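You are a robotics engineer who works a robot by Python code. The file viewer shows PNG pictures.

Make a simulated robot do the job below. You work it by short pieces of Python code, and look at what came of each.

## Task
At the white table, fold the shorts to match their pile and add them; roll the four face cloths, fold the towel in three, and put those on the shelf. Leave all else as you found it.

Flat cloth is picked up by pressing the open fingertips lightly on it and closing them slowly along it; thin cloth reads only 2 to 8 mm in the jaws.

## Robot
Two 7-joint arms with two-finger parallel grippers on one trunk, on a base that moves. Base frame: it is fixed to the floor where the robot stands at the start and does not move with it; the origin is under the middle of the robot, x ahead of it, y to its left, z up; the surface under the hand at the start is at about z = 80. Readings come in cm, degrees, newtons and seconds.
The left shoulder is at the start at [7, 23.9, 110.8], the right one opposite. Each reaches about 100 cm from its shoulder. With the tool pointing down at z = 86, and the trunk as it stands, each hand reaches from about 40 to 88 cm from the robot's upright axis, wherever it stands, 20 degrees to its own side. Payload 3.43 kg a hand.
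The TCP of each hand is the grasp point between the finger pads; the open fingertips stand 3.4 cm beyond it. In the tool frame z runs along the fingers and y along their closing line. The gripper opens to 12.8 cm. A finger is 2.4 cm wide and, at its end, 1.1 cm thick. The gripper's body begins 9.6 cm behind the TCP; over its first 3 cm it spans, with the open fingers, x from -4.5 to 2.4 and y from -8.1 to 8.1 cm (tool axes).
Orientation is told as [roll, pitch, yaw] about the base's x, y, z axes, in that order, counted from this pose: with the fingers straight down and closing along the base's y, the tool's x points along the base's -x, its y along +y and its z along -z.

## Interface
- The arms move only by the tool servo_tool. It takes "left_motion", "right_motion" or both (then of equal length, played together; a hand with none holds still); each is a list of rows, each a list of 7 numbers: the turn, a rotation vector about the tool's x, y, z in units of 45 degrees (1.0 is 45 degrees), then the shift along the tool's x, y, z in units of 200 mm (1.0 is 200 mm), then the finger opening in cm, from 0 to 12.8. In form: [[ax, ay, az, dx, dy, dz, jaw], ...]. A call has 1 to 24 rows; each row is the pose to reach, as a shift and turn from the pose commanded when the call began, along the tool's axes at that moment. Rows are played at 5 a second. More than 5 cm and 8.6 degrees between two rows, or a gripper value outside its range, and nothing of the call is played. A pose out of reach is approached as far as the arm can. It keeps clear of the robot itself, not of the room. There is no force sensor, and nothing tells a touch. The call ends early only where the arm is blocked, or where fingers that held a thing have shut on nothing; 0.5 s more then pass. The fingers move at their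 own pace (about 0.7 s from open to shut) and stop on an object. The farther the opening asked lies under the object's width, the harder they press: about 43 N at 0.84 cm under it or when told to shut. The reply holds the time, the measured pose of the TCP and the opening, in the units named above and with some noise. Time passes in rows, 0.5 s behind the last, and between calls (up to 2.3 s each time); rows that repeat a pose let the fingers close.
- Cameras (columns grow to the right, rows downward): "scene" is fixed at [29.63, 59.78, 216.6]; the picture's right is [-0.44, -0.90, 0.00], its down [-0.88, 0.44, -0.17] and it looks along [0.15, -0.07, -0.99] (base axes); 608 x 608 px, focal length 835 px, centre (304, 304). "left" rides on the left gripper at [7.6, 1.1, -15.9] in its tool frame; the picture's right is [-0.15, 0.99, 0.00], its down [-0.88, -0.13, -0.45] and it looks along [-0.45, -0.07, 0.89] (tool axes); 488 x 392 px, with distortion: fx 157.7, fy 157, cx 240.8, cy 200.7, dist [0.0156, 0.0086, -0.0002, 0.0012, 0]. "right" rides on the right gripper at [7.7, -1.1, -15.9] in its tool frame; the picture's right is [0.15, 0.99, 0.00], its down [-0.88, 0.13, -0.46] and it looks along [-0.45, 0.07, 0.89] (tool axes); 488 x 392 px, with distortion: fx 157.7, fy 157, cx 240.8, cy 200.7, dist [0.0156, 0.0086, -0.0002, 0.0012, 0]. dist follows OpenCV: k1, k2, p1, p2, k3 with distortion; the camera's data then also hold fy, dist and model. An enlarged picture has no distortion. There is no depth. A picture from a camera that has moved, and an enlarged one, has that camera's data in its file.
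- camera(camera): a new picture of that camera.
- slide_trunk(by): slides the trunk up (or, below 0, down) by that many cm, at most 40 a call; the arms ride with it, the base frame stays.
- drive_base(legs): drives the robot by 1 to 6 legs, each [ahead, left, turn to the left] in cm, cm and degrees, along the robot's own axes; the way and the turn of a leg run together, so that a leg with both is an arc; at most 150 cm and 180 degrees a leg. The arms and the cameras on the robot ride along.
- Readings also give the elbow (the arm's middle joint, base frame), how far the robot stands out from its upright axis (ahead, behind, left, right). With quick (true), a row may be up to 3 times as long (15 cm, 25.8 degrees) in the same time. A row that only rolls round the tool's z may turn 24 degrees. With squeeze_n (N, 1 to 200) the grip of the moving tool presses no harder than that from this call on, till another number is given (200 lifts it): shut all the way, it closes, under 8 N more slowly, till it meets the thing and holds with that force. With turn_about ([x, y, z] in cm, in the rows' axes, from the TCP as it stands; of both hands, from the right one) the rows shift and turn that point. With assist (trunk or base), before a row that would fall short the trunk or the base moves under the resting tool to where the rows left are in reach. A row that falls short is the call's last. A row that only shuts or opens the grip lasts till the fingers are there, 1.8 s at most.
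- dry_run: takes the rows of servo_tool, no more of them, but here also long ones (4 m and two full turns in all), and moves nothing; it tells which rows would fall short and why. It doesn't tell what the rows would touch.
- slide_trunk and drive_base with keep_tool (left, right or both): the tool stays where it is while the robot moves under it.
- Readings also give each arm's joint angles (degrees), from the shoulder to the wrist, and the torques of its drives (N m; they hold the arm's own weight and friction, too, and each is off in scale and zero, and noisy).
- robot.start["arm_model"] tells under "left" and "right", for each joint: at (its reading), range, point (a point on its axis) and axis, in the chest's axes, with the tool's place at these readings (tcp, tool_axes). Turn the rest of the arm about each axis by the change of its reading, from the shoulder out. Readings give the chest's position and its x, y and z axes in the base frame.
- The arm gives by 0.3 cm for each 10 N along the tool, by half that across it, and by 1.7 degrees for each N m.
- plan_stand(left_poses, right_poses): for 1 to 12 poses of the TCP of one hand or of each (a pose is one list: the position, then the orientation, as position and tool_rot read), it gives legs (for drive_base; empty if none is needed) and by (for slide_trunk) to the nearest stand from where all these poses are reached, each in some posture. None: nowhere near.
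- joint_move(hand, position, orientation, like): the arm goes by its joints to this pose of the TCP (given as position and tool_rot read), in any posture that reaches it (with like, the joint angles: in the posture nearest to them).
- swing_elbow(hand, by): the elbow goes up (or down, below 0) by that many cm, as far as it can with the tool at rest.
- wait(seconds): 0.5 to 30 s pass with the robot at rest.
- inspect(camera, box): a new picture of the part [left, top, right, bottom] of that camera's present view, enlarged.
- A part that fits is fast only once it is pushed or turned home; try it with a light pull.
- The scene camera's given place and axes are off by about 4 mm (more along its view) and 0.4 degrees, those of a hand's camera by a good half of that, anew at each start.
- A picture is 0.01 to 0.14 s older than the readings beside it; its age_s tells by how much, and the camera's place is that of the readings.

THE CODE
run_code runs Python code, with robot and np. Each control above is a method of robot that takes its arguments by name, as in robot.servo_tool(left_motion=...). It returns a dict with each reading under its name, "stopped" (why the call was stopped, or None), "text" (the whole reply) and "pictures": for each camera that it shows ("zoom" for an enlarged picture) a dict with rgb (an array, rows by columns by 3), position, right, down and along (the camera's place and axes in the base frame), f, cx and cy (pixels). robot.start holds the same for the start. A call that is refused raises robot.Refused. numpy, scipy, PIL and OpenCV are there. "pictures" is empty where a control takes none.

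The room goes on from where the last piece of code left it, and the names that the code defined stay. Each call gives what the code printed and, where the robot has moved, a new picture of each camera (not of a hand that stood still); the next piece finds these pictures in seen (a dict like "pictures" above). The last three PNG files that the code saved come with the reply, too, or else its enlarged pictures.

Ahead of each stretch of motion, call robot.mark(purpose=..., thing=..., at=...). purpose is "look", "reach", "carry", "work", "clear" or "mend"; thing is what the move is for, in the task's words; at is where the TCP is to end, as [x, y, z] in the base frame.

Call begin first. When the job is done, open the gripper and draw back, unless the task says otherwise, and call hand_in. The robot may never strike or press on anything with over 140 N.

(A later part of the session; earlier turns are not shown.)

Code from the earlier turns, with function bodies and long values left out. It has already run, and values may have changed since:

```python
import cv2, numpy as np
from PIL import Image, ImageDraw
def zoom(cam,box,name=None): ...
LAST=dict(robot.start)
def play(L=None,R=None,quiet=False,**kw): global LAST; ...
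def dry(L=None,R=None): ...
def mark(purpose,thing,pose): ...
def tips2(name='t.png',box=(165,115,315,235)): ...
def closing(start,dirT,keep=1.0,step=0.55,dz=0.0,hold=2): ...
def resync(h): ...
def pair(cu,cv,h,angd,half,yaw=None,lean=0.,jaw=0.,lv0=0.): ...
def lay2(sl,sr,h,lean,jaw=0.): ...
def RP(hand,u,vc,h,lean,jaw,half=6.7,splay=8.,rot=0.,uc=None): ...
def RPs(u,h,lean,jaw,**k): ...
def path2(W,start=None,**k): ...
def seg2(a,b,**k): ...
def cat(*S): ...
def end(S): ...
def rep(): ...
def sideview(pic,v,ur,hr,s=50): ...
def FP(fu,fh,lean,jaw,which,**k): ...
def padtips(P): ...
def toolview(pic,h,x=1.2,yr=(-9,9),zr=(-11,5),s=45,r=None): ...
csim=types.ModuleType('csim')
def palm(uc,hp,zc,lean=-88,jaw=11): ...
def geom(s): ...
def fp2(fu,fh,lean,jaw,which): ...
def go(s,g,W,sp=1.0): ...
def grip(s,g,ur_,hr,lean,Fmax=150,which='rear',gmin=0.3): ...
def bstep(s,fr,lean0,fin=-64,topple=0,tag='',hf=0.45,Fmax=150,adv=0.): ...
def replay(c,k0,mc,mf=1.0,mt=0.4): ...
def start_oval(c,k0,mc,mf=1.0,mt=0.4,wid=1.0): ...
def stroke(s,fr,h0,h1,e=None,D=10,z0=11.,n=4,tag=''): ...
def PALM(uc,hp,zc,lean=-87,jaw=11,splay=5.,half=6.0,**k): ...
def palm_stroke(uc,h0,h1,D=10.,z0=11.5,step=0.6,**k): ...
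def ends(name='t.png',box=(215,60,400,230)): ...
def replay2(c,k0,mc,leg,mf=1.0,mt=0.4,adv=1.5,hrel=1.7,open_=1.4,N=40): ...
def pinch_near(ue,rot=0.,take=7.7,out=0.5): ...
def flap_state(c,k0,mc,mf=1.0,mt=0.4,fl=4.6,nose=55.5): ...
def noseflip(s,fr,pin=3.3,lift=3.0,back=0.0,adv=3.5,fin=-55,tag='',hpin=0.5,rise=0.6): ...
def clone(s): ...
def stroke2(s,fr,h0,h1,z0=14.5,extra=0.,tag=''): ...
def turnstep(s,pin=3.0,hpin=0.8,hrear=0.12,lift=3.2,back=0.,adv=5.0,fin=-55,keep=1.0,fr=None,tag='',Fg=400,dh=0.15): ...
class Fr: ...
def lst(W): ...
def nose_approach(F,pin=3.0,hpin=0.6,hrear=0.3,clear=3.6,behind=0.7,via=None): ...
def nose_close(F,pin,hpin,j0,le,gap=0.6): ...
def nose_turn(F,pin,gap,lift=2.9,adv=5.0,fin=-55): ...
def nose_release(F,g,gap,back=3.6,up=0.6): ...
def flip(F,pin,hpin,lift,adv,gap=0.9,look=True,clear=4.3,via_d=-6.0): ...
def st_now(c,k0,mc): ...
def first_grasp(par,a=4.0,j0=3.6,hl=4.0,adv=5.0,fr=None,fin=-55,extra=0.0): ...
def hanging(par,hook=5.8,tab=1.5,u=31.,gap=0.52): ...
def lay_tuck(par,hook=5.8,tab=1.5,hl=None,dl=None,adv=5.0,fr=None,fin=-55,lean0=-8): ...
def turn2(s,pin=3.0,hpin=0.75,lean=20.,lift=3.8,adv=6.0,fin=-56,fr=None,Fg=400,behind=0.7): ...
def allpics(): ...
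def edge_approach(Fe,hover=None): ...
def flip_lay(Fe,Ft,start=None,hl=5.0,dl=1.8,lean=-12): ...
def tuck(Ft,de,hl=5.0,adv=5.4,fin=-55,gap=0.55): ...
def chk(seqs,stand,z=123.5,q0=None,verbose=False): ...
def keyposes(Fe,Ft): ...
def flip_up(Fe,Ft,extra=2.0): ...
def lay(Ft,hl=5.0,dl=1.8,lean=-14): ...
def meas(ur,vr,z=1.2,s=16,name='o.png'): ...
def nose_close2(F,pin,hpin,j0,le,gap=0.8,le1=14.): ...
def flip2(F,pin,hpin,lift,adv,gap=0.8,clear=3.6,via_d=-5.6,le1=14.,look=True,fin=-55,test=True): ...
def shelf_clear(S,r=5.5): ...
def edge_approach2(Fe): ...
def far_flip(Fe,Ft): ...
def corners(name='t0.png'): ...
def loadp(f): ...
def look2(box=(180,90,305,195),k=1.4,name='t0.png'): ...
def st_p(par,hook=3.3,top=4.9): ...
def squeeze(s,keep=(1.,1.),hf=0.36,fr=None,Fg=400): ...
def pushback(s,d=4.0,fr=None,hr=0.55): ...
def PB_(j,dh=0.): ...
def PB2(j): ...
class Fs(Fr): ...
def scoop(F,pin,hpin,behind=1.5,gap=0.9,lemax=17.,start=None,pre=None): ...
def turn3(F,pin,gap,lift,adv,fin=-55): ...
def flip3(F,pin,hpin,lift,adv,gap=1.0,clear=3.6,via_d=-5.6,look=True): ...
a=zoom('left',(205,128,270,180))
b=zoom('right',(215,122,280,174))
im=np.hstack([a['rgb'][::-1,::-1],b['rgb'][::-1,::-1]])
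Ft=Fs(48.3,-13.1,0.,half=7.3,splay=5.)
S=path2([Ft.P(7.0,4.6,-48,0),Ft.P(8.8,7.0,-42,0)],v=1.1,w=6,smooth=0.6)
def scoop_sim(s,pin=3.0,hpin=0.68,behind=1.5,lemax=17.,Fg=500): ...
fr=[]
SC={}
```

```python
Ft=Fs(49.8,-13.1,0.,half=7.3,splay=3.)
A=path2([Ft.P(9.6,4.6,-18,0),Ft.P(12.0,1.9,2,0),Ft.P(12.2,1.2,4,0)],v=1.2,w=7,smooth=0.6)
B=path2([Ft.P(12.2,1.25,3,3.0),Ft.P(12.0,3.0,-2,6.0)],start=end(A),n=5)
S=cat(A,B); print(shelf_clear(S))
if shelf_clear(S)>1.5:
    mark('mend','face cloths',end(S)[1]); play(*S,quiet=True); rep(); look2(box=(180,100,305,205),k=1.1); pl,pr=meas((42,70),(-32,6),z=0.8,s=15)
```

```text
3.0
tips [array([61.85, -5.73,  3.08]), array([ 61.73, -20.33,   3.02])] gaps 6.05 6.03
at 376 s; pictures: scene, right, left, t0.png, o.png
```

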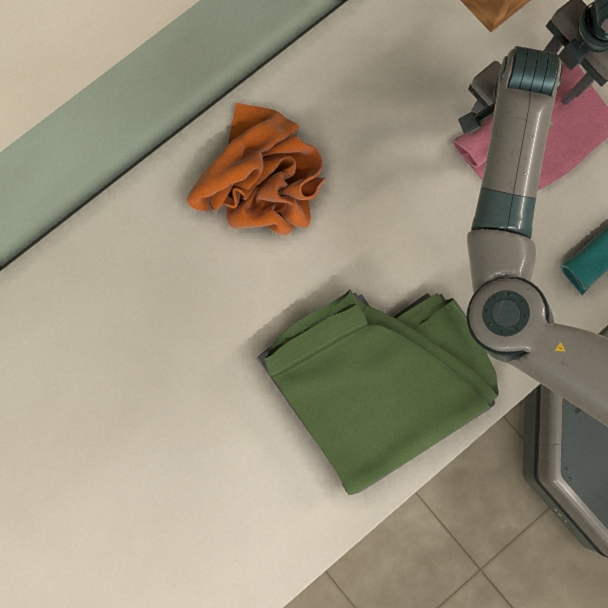

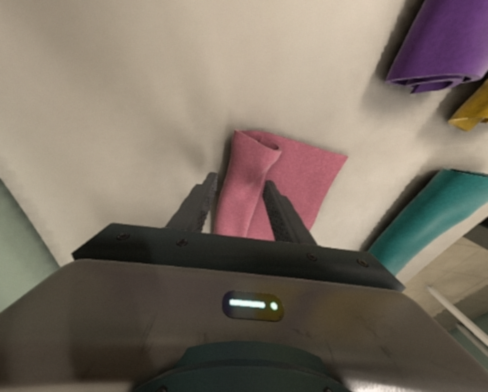

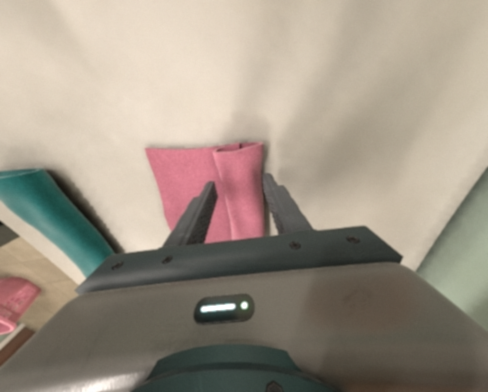

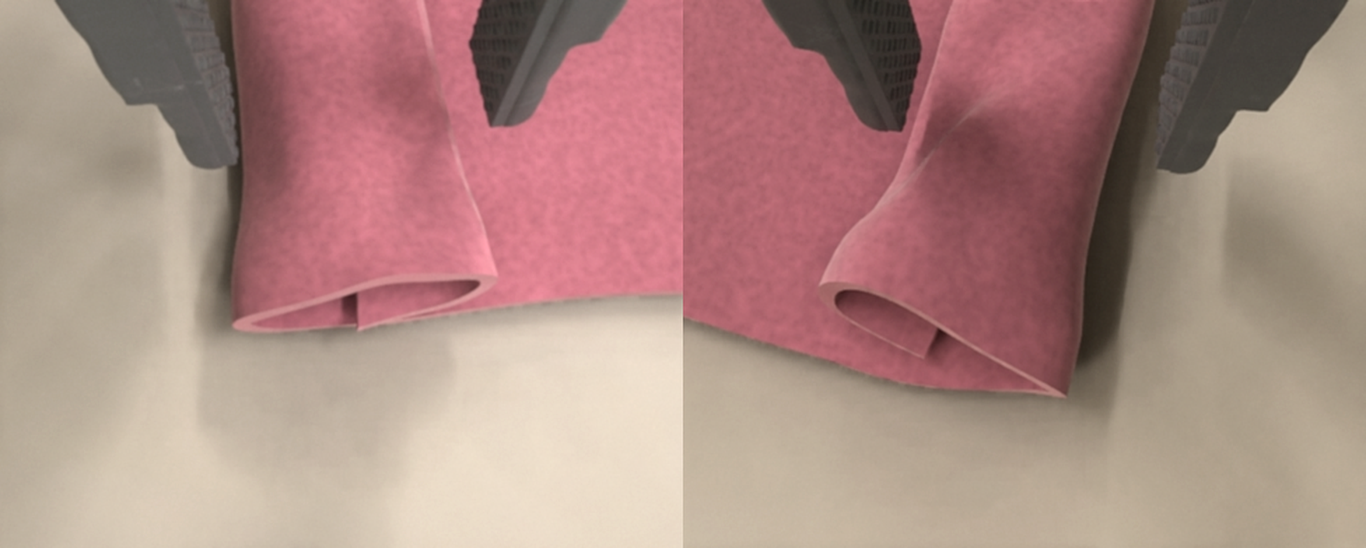

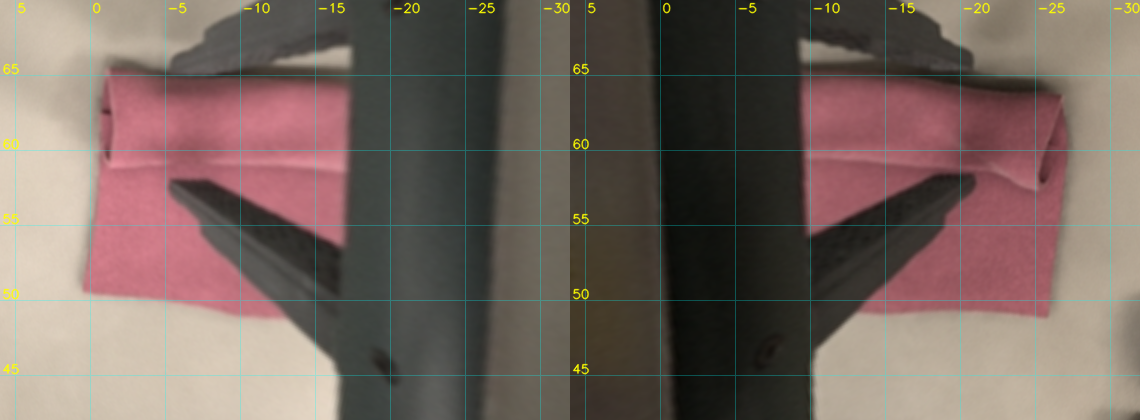

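```python
Fp=Fr(54.6,-13.2,-1.5,half=7.2)
A=path2([Fp.F(0.3,2.9,-3,5.0),Fp.F(0,1.3,-4.5,4.8)],v=2.0,smooth=0.8); A=cat(A,seg2(end(A),PB2(4.8),n=3))
B=lst([PB2(j) for j in np.linspace(4.8,8.5,9)[1:]]+[PB2(8.5)])
Fp=Fr(54.6-5.2,-13.1,-1.5,half=7.2)
C=path2([PB2(8.5)],start=end(B),v=1.4)
S=cat(A,B,C); print(shelf_clear(S))
mark('mend','face cloths',end(S)[1]); play(*S,quiet=True); rep()
pl,pr=meas((40,68),(-32,6),z=0.8,s=15)
a=zoom('left',(215,95,340,200)); b=zoom('right',(145,95,270,200))
im=np.hstack([a['rgb'][::-1,::-1],b['rgb'][::-1,::-1]]); Image.fromarray(im).resize((1366,549),Image.LANCZOS).save('t0.png')
```

```text
4.2
tips [array([53.94, -5.97,  0.78]), array([ 53.54, -20.3 ,   0.83])] gaps 8.51 8.5
at 380 s; pictures: scene, right, left, o.png, t0.png
```

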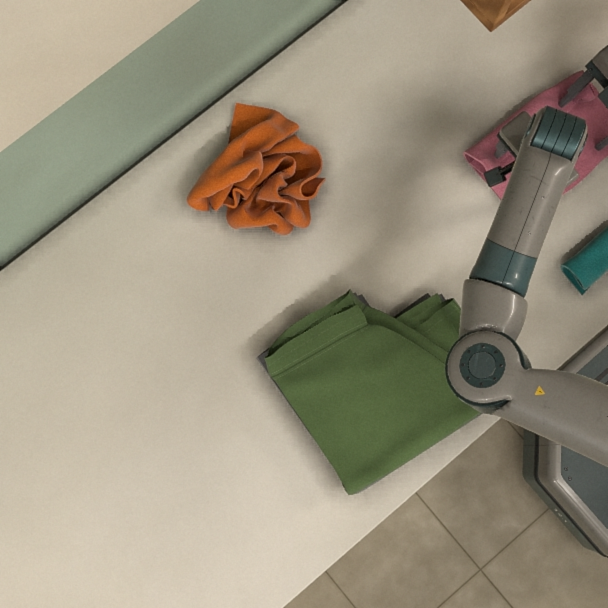

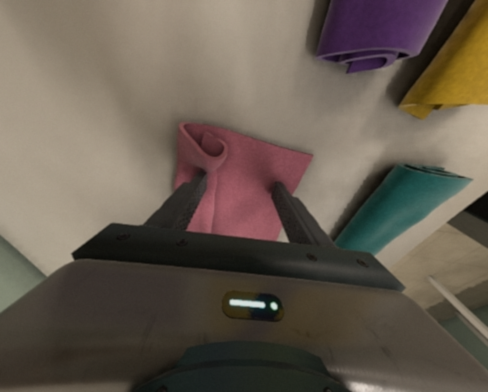

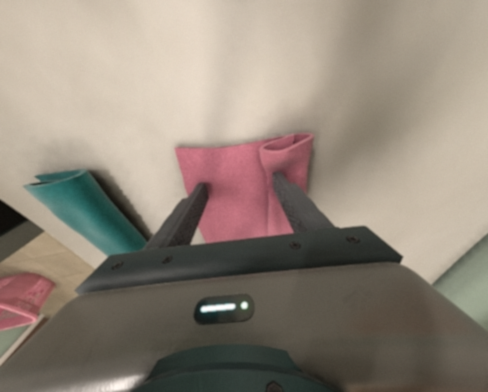

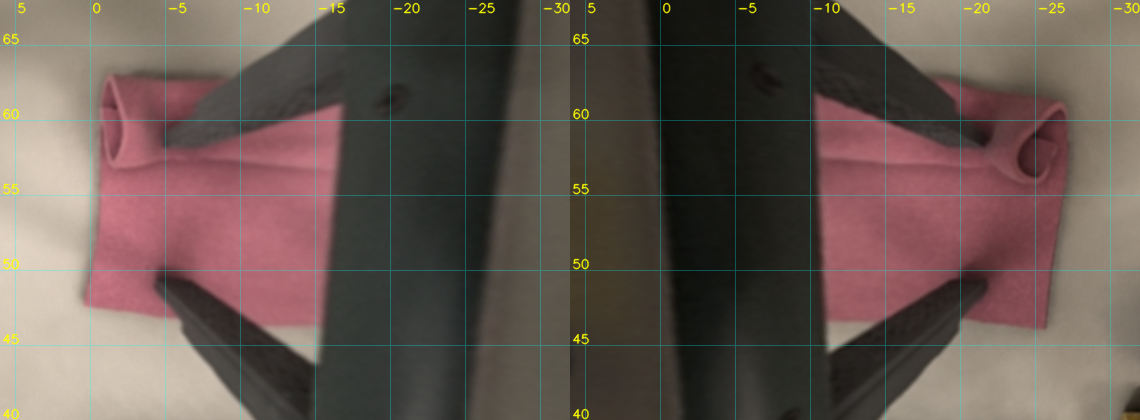

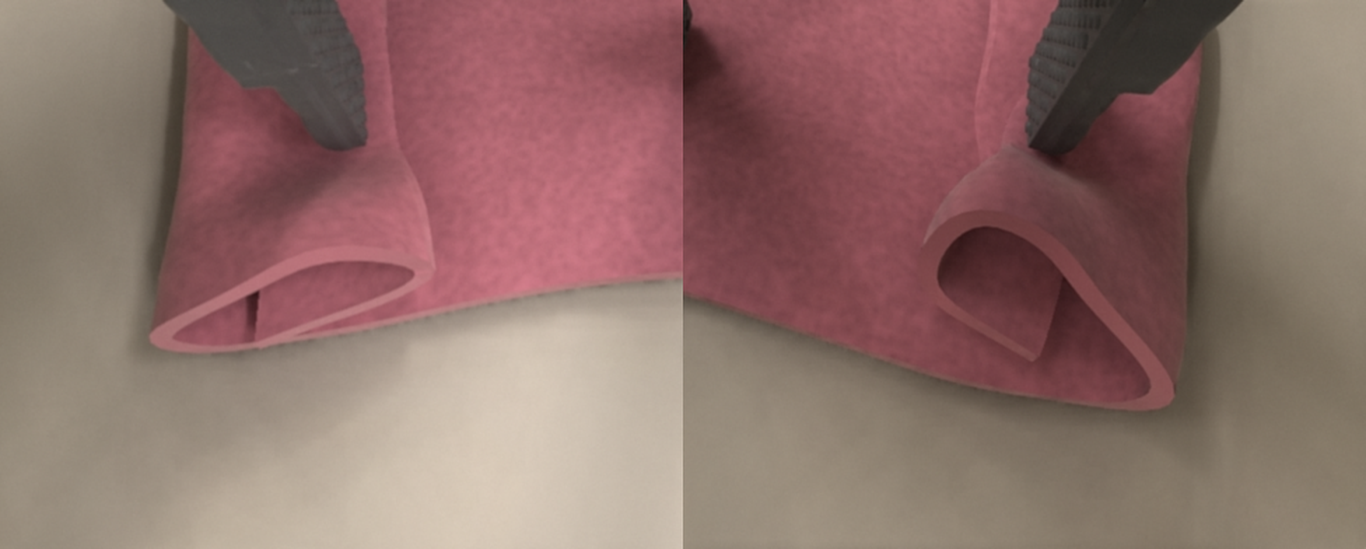

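```python
def PB3(j,dl=0.62):
    s_=dl/(j+1.0); return Fp.F(0,0.17+s_,-np.degrees(np.arcsin(s_)),j)
A=path2([PB3(8.5)],n=2)
B=lst([PB3(j) for j in np.linspace(8.5,10.9,7)[1:]]+[PB3(10.9)])
mark('mend','face cloths',end(B)[1]); play(*cat(A,B),quiet=True); rep()
pl,pr=meas((40,68),(-32,6),z=0.8,s=15)
a=zoom('left',(225,95,350,200)); b=zoom('right',(135,95,260,200))
im=np.hstack([a['rgb'][::-1,::-1],b['rgb'][::-1,::-1]]); Image.fromarray(im).resize((1366,549),Image.LANCZOS).save('t0.png')
```

```text
tips [array([54.92, -6.  ,  0.82]), array([ 54.5 , -20.35,   0.77])] gaps 10.93 10.86
at 383 s; pictures: scene, right, left, o.png, t0.png
```

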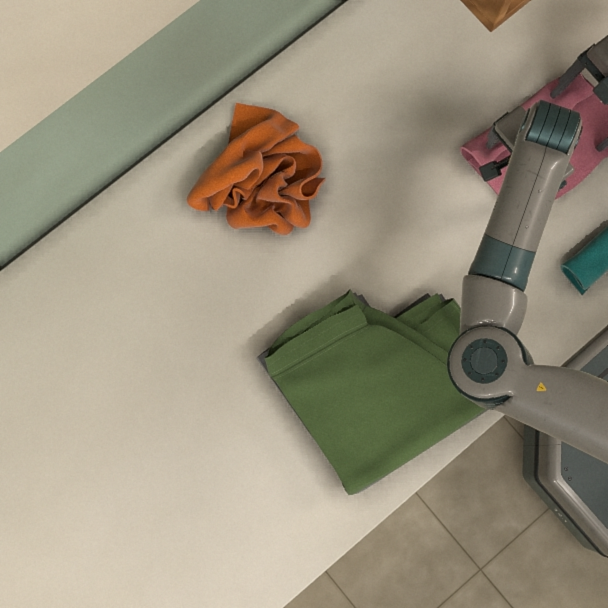

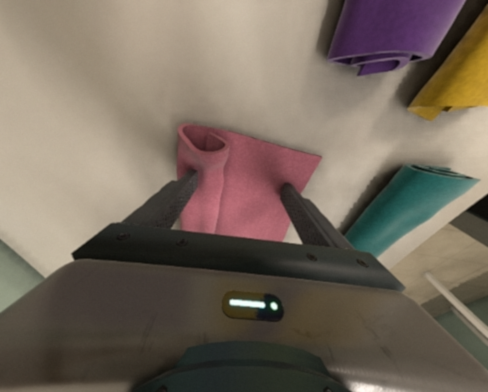

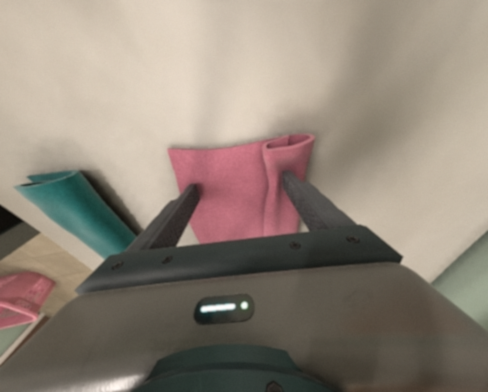

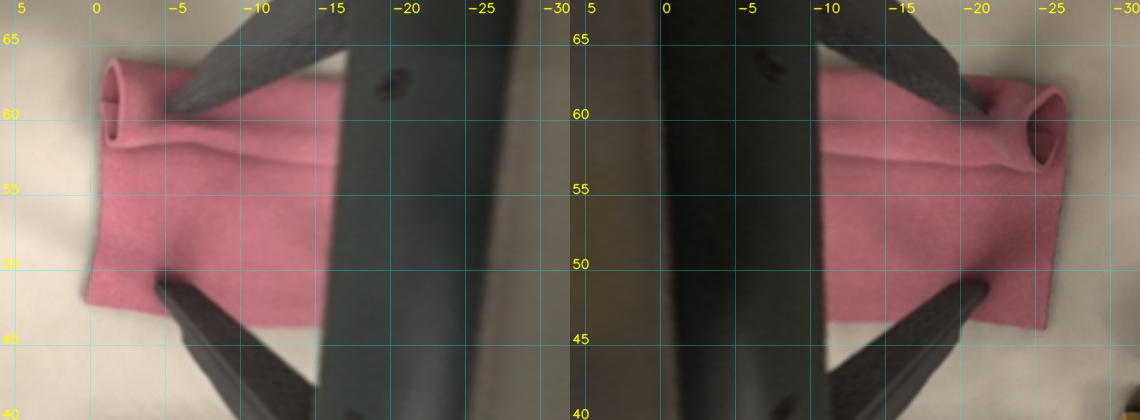

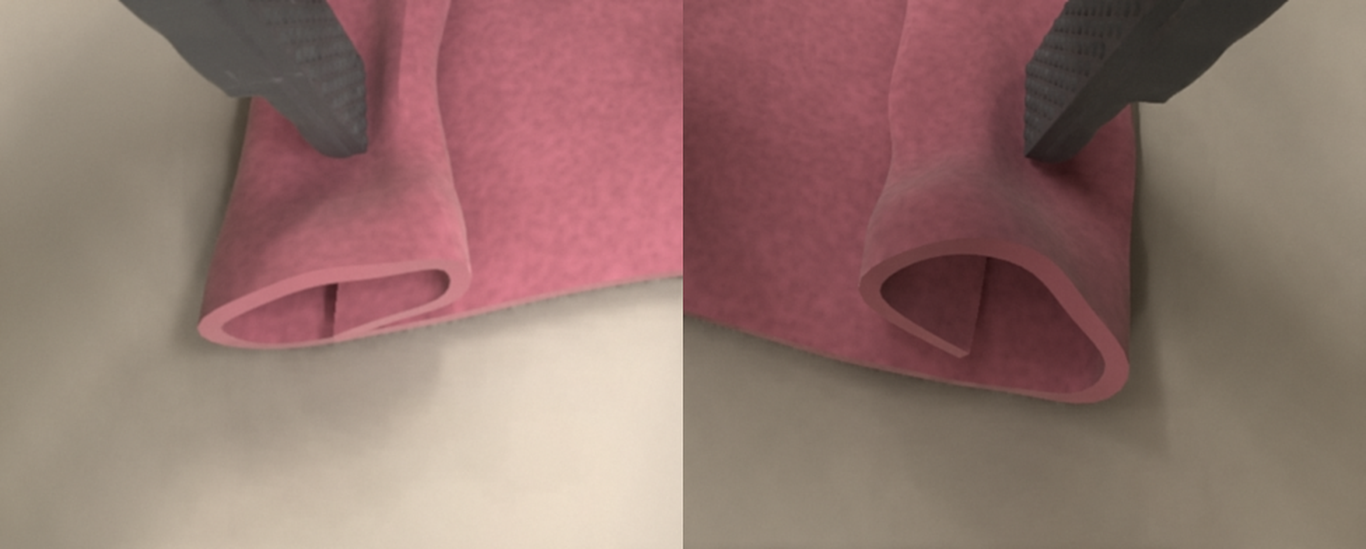

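```python
B=lst([PB3(j) for j in np.linspace(10.9,7.0,10)[1:]]+[PB3(7.0)])
mark('work','face cloths',end(B)[1]); play(*B,squeeze_n=30,quiet=True); rep()
pl,pr=meas((40,68),(-32,6),z=0.8,s=15)
a=zoom('left',(215,95,340,200)); b=zoom('right',(145,95,270,200))
im=np.hstack([a['rgb'][::-1,::-1],b['rgb'][::-1,::-1]]); Image.fromarray(im).resize((1366,549),Image.LANCZOS).save('t0.png')
```

```text
tips [array([53.21, -5.96,  0.82]), array([ 52.77, -20.34,   0.77])] gaps 6.94 6.98
at 385 s; pictures: scene, right, left, o.png, t0.png
```

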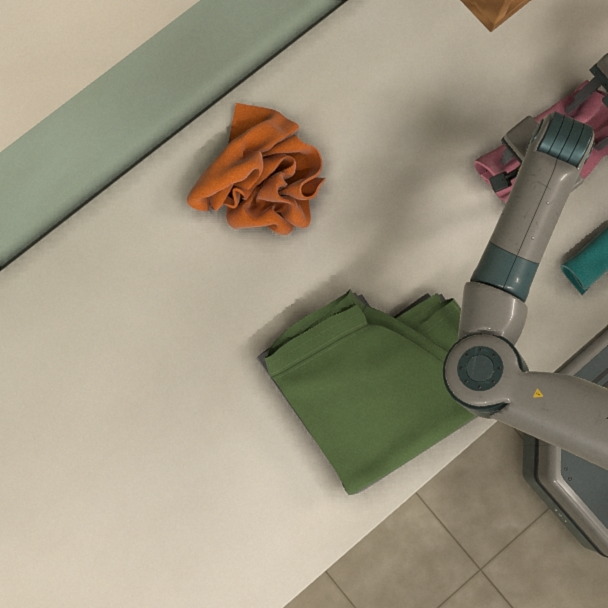

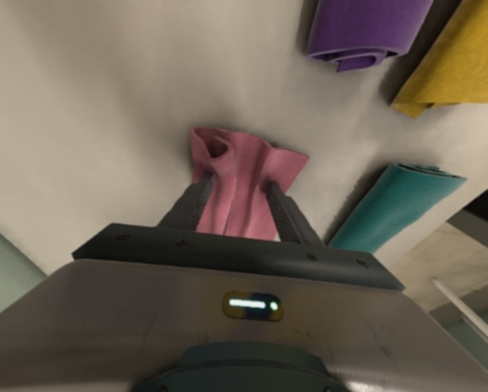

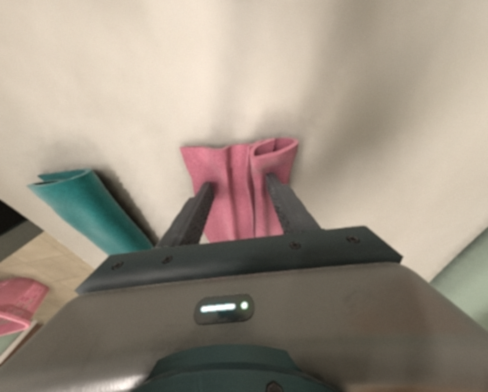

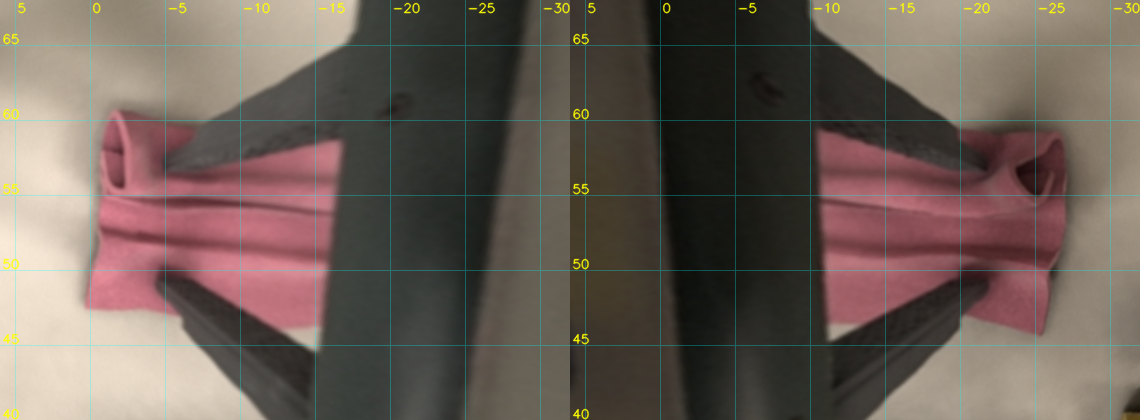

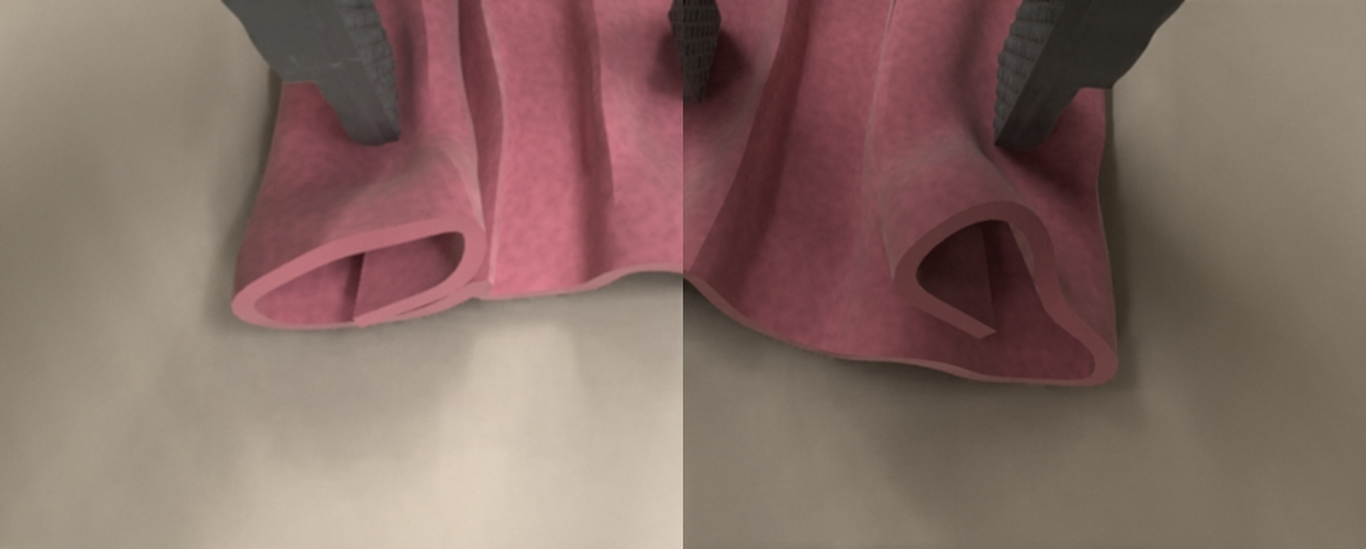

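```python
def PB4(j):
    s_=0.62/(j+1.0); return Fp.F(7.0-j,0.17+s_,-np.degrees(np.arcsin(s_)),j)
B=lst([PB4(j) for j in np.linspace(7.0,10.7,8)[1:]]+[PB4(10.7)])
mark('mend','face cloths',end(B)[1]); play(*B,quiet=True); rep()
pl,pr=meas((38,66),(-32,6),z=0.8,s=15)
def page_sim(s,pin=2.6,hpin=0.68,behind=1.3,le_end=-22.,Fg=500,fr=None):
    uf,ur_,H=geom(s); up=ur_-pin; j0=pin+behind; jc=pin-0.1
    def G(j):
        l0=np.degrees(np.arcsin((hpin-0.05)/(max(j,jc)+0.5))); le=l0 if j>=jc else l0+(le_end-l0)*min(1,(jc-j)/(jc-1.4))
        return fp2(up,hpin+0.5*max(0,-np.sin(np.radians(le))),le,j,'front')
    g=G(j0); g0=(g[0],g[1]+3,g[2],g[3]); g=go(s,g0,[g],sp=2); j=j0
    while j>0.75:
        j-=0.1; g1=G(j); s.run(g,g1,0.04); g=g1
        if fr is not None and abs(j-1.9)<0.05: fr.append((s.X.copy(),g,''))
    return g
fr=[]
for ip,(c,k0,mc) in enumerate([(1.0,0.7,0.6),(1.1,0.6,1.0),(1.2,0.6,0.7)]):
    for pin in (2.6,3.3):
        s=csim.Sim(csim.curve([(1.9,185),(4.0,-5),(1.5,180),(2.1,0)],nose=61.5),c=c,k0=k0,mc=mc,mf=1.8,mt=0.4); s.run(None,None,0.5)
        g=page_sim(s,pin,fr=fr); fr.append((s.X.copy(),g,'%d pin%g gap %.1f t%d'%(ip,pin,g[3],s.turn())))
csim.draw(fr,ur=(54,65),name='sim.png',s=32,H=5,cols=4)
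```

```text
tips [array([51.32, -5.94,  0.83]), array([ 50.85, -20.24,   0.77])] gaps 10.72 10.67
at 387 s; pictures: scene, right, left, o.png, sim.png
```

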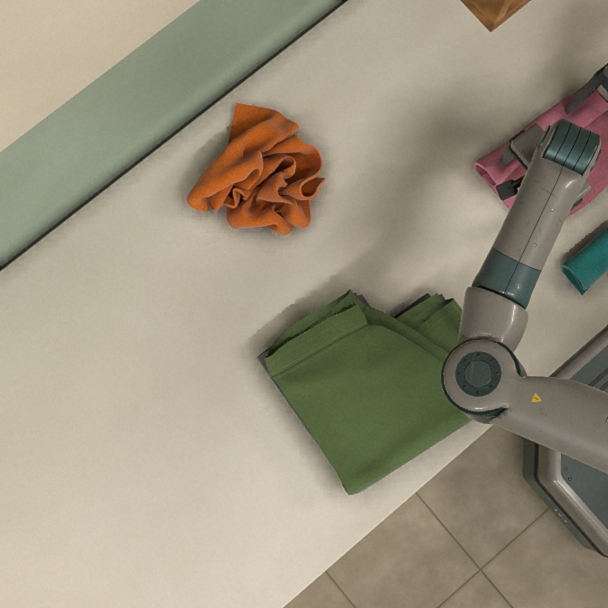

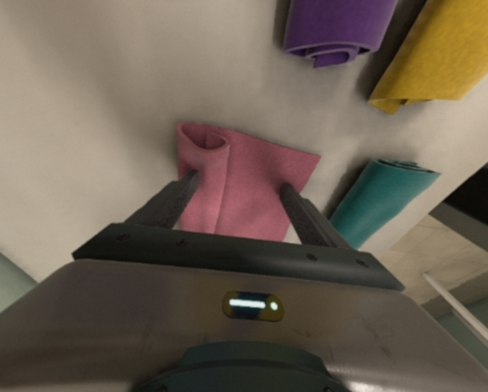

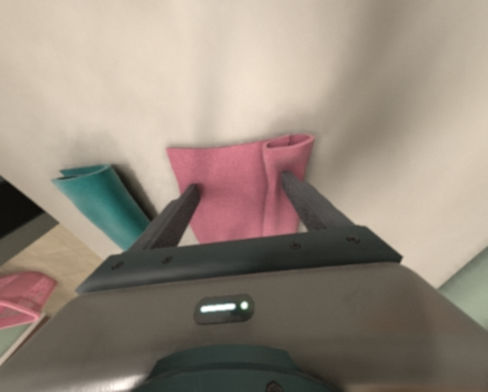

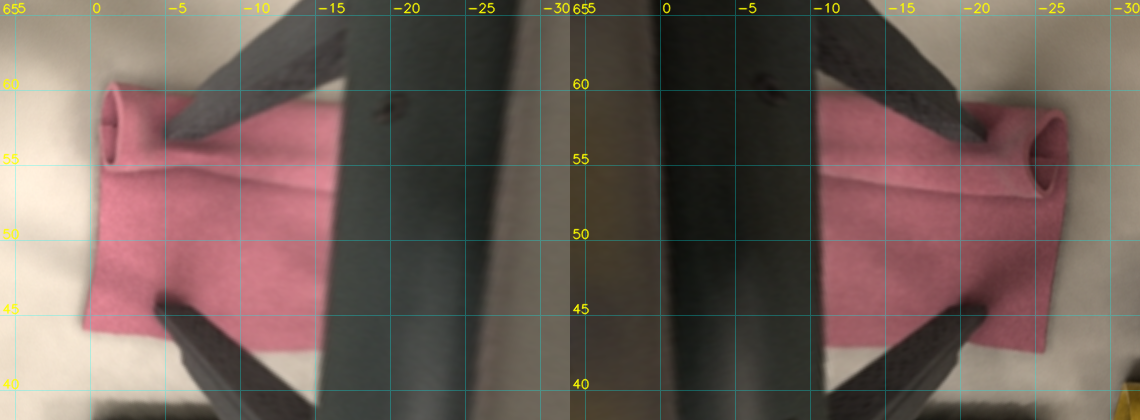

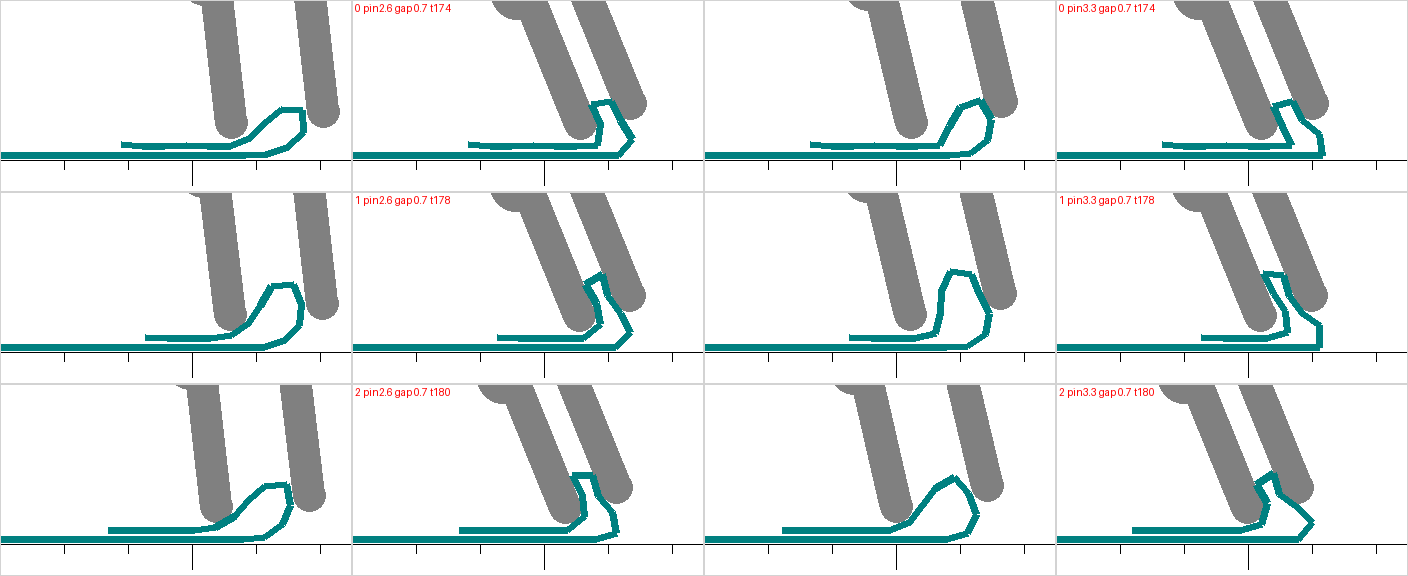

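```python
Fq=Fr(49.4-3.7,-13.1,-1.5,half=7.2)
A=path2([Fq.F(-0.1,0.72,-3.3,10.7),Fq.F(-0.2,0.8,-3.8,8.4),Fq.F(-0.2,0.9,-4.5,7.2)],n=6)
F=Fs(58.6,-13.1,-2.5,half=6.9,splay=4.); pin=2.6
B=path2([Fq.F(0.5,2.9,-3,6.8),F.F(-pin,3.1,4,pin+1.4)],start=end(A),v=2.4,smooth=1.0)
S=cat(A,B); print(shelf_clear(S)); mark('work','face cloths',end(S)[1]); play(*S,quiet=True); rep()
pl,pr=meas((38,66),(-32,6),z=0.8,s=15); look2(box=(180,100,305,205),k=1.1)
```

```text
3.6
tips [array([58.27, -6.14,  3.09]), array([ 57.58, -19.88,   3.01])] gaps 4.03 3.97
at 389 s; pictures: scene, right, left, o.png, t0.png
```

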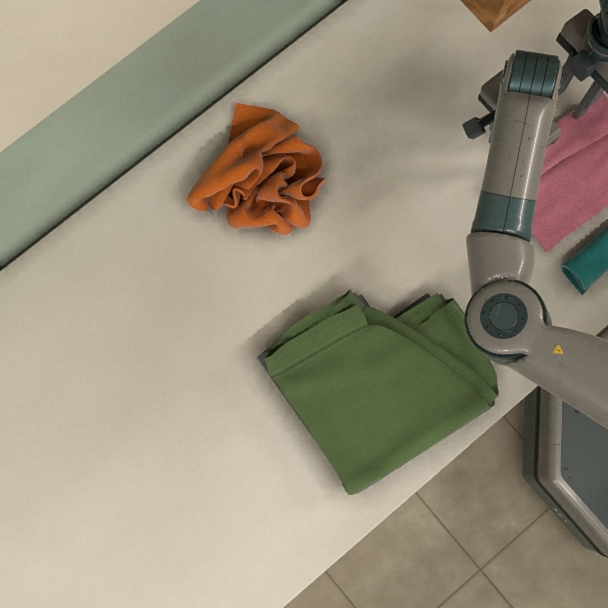

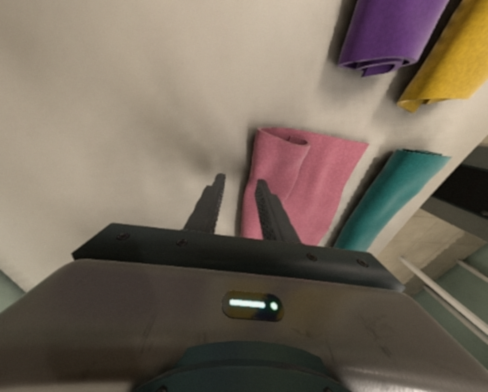

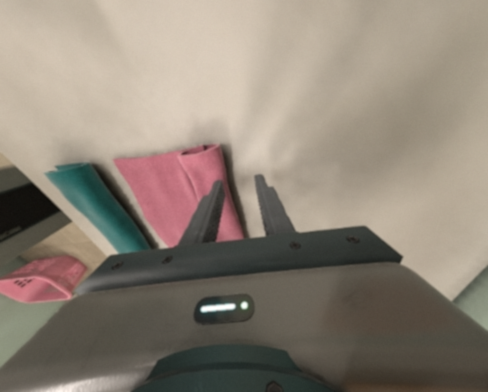

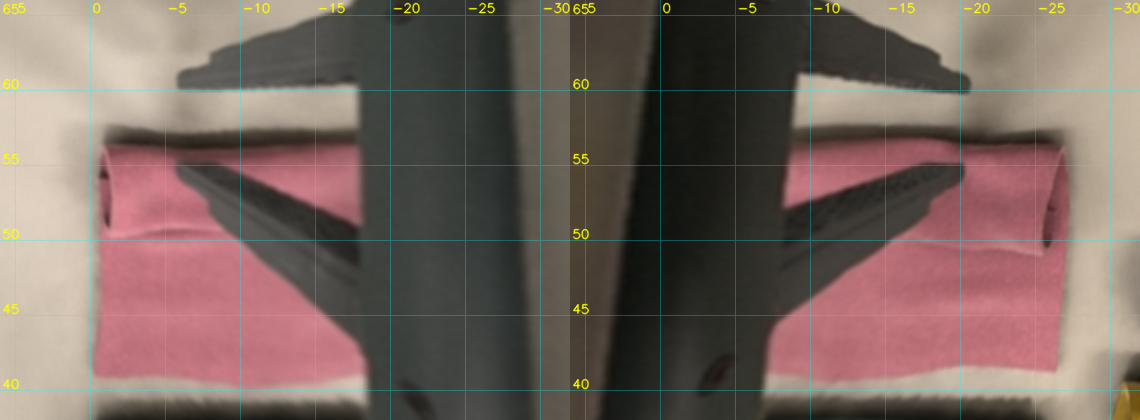

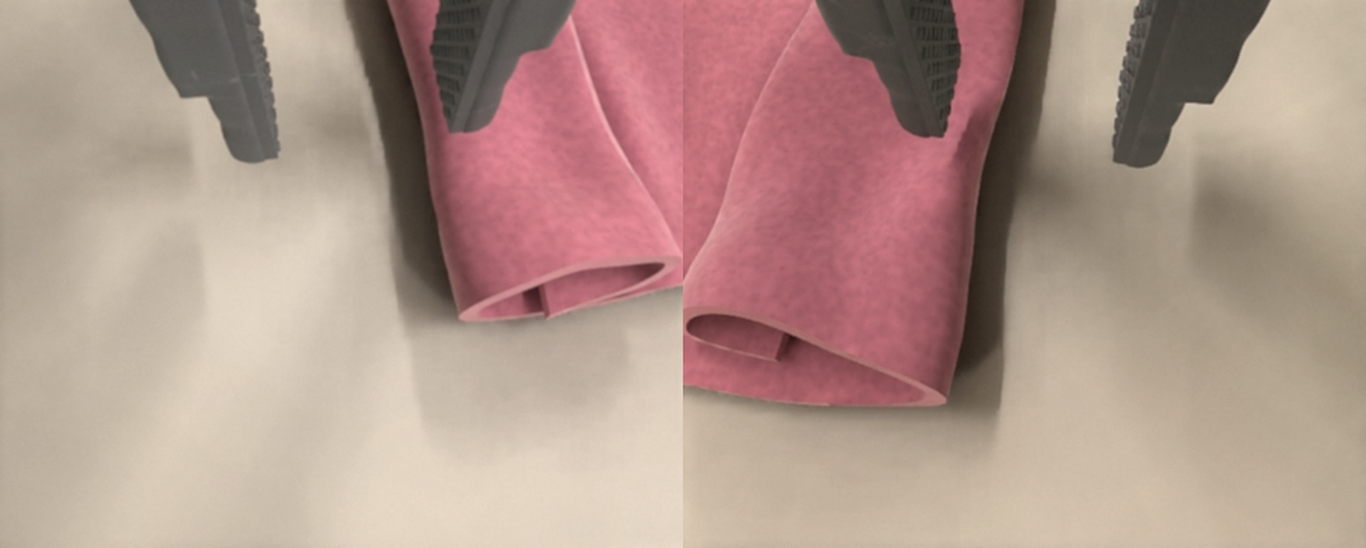

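```python
Fp=Fr(44.7,-13.2,-3.2,half=7.4)
def PB5(jl,jr,dl=0.55,dh=0.):
    o=[]
    for i,j in enumerate((jl,jr)):
        s_=dl/(j+1.0); o.append(Fp.F(0,0.12+s_+dh,-np.degrees(np.arcsin(s_)),j)[i])
    return tuple(o)
A=path2([Fp.F(1.0,3.0,-3,4.8),PB5(4.8,4.8,dh=1.3)],v=2.4,smooth=1.0); A=cat(A,seg2(end(A),PB5(4.8,4.8),n=3))
B=lst([PB5(4.8+3.0*t,4.8+4.2*t) for t in np.linspace(0,1,10)[1:]]+[PB5(7.8,9.0)])
S=cat(A,B); mark('mend','face cloths',end(S)[1]); play(*S,quiet=True); rep()
pl,pr=meas((36,64),(-32,6),z=0.8,s=15)
a=zoom('left',(215,95,340,200)); b=zoom('right',(145,95,270,200))
im=np.hstack([a['rgb'][::-1,::-1],b['rgb'][::-1,::-1]]); Image.fromarray(im).resize((1366,549),Image.LANCZOS).save('t0.png')
```

```text
tips [array([48.89, -6.01,  0.72]), array([ 48.56, -20.72,   0.71])] gaps 7.79 8.94
at 393 s; pictures: scene, right, left, o.png, t0.png
```

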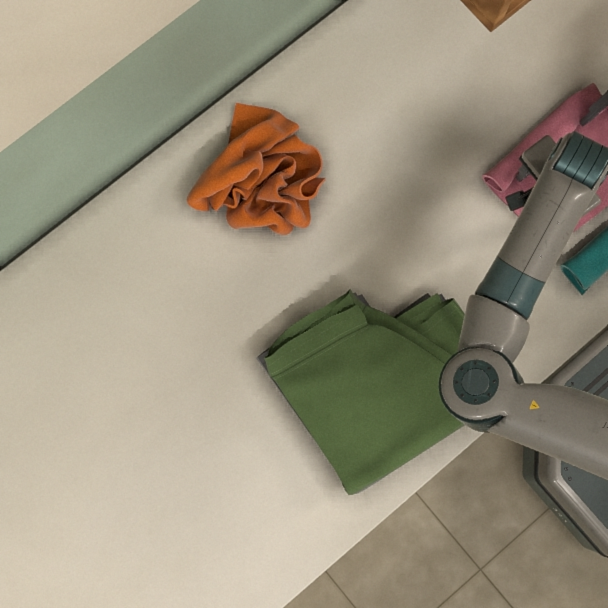

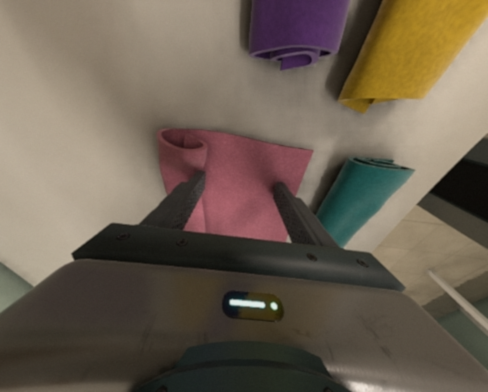

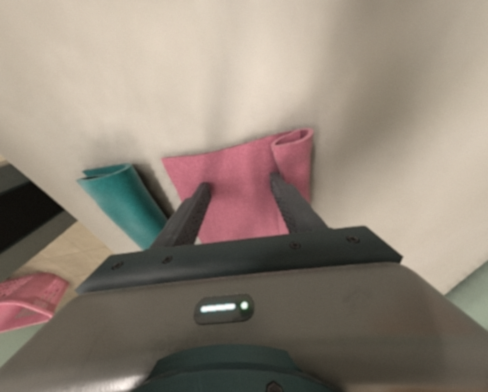

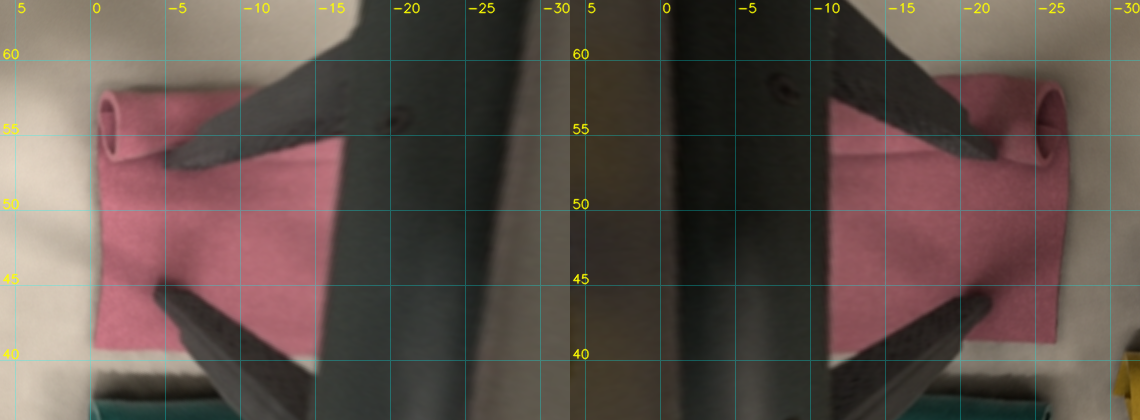

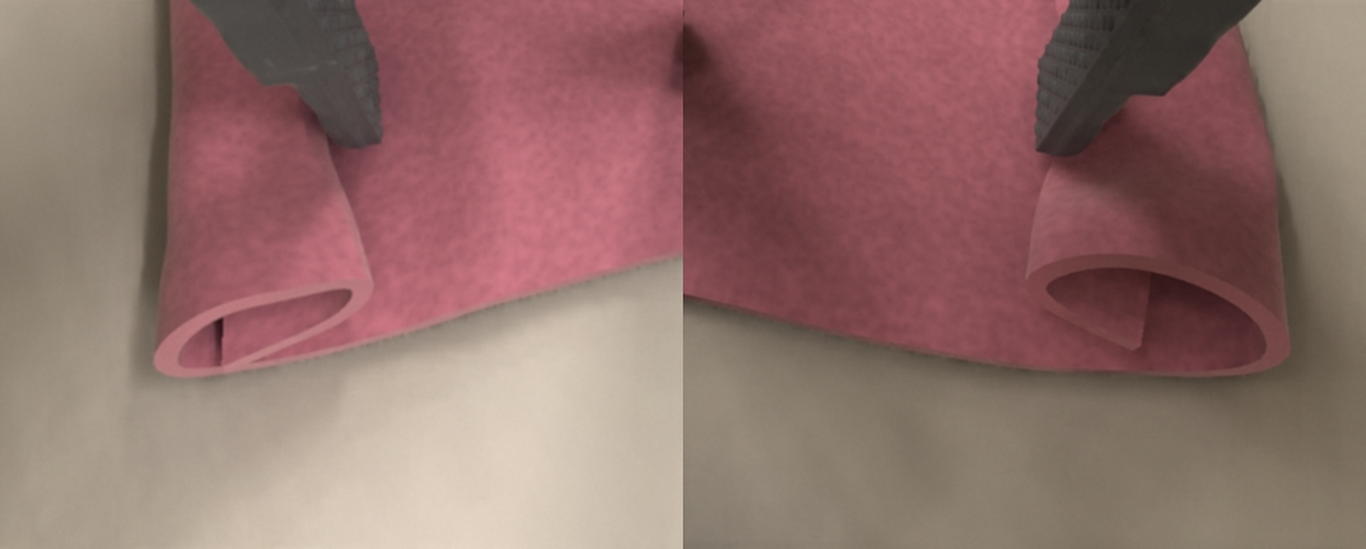

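```python
F=Fs(58.2,-13.3,3.0,half=6.9,splay=4.); pin=2.6
B=path2([PB5(7.6,8.8,dh=2.2),F.F(-pin-3,3.4,0,5.5),F.F(-pin,3.1,4,pin+1.4)],v=2.4,smooth=1.0)
print(shelf_clear(B)); mark('reach','face cloths',end(B)[1]); play(*B,quiet=True); rep()
pl,pr=meas((36,64),(-32,6),z=0.8,s=15); look2(box=(180,100,305,205),k=1.1)
```

```text
3.9
tips [array([57.2 , -6.39,  3.06]), array([ 57.89, -20.15,   3.02])] gaps 4.03 4.03
at 395 s; pictures: scene, right, left, o.png, t0.png
```

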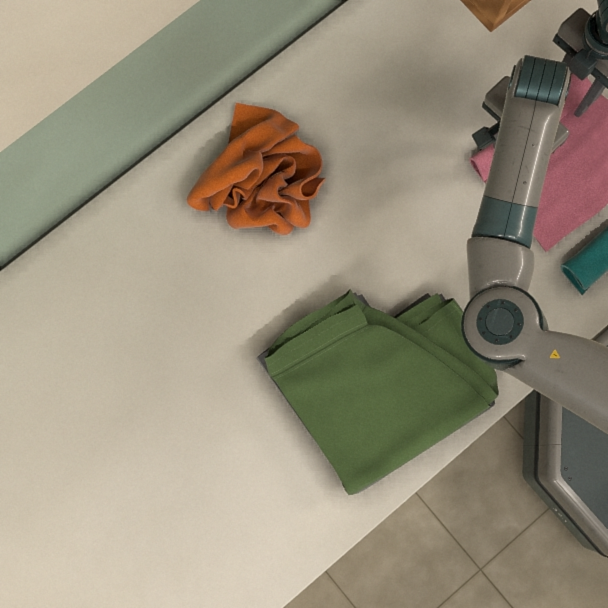

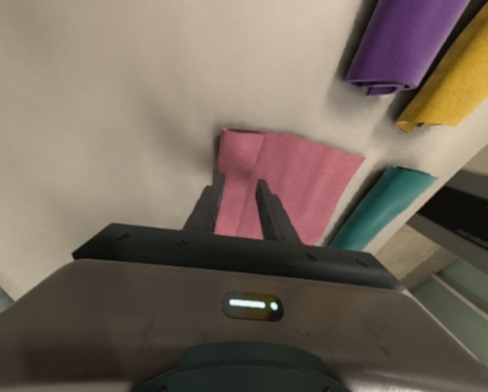

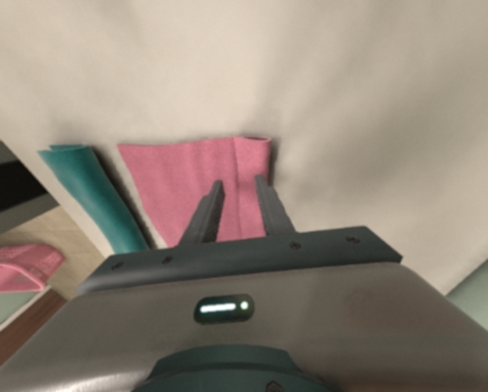

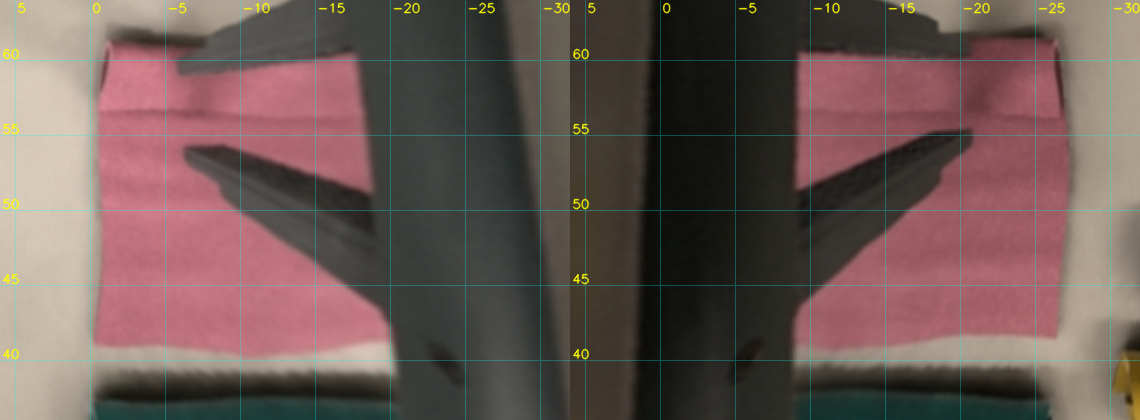

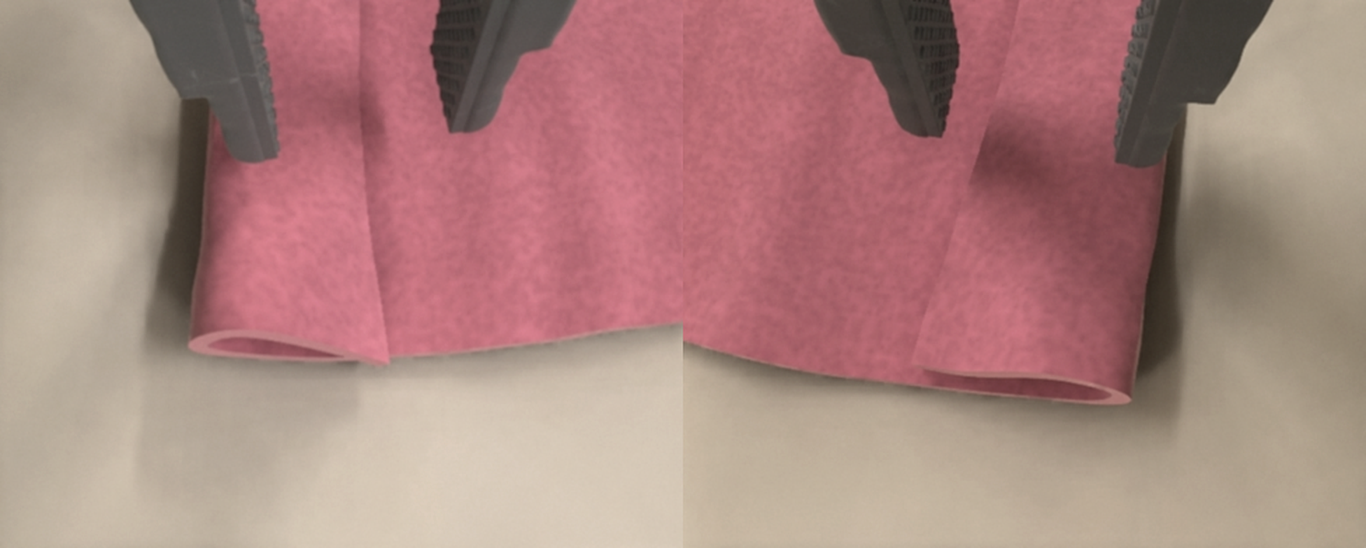

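```python
def page(F,pin,hpin,behind=1.3,gap=0.55,le_end=-8.,pre=None,start=None):
    j0=pin+behind; jc=pin-0.1
    def G(j):
        jj=max(j,gap); l0=np.degrees(np.arcsin((hpin+0.0)/(max(jj,jc)+1.0))); le=l0 if jj>=jc else l0+(le_end-l0)*min(1,(jc-jj)/max(jc-0.9,0.5))
        return F.F(-pin,hpin+max(0,-np.sin(np.radians(le)))*0.8,le,j,gap=jj)
    l0=np.degrees(np.arcsin(hpin/(j0+1.0)))
    A=path2((pre or [])+[F.F(-pin,hpin+0.9,l0,j0)],start=start,v=2.0,smooth=0.8); A=cat(A,seg2(end(A),G(j0),n=2))
    js=list(np.linspace(j0,jc,max(2,int(np.ceil((j0-jc)/0.55))+1))[1:])+list(np.linspace(jc,1.2,max(2,int(np.ceil((jc-1.2)/0.36))+1))[1:])+[0.8,0.,0.,0.]
    return cat(A,lst([G(j) for j in js]))
F=Fs(61.15,-13.3,0.3,half=6.9,splay=4.); pin=2.1
S=page(F,pin,0.52,pre=[F.F(-pin,2.7,4,pin+1.3)]); print(shelf_clear(S)); d=dry(*S)
if 'short' not in d['text'] and shelf_clear(S)>1.5:
    mark('work','face cloths',end(S)[1]); play(*S,squeeze_n=15,quiet=True); rep(); look2(box=(195,115,290,195),k=1.1,name='t1.png')
    if 0.3<min(LAST['left_finger_gap'],LAST['right_finger_gap']) and max(LAST['left_finger_gap'],LAST['right_finger_gap'])<0.9:
        S=path2([F.P(-2.2,3.0,-16,0),F.P(-3.2,5.3,-32,0)],v=1.0,w=7,smooth=0.6); play(*S,quiet=True); rep(); look2(box=(180,100,305,205),k=1.1)
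        pl,pr=meas((36,64),(-32,6),z=0.25,s=15)
```

```text
2.6
every row is in reach
tips [array([59.25, -6.47,  1.08]), array([ 59.29, -20.16,   0.92])] gaps 0.45 0.48
tips [array([57.94, -6.39,  5.36]), array([ 57.88, -20.16,   5.3 ])] gaps 0.46 0.5
at 400 s; pictures: scene, right, left, t1.png, t0.png, o.png
```

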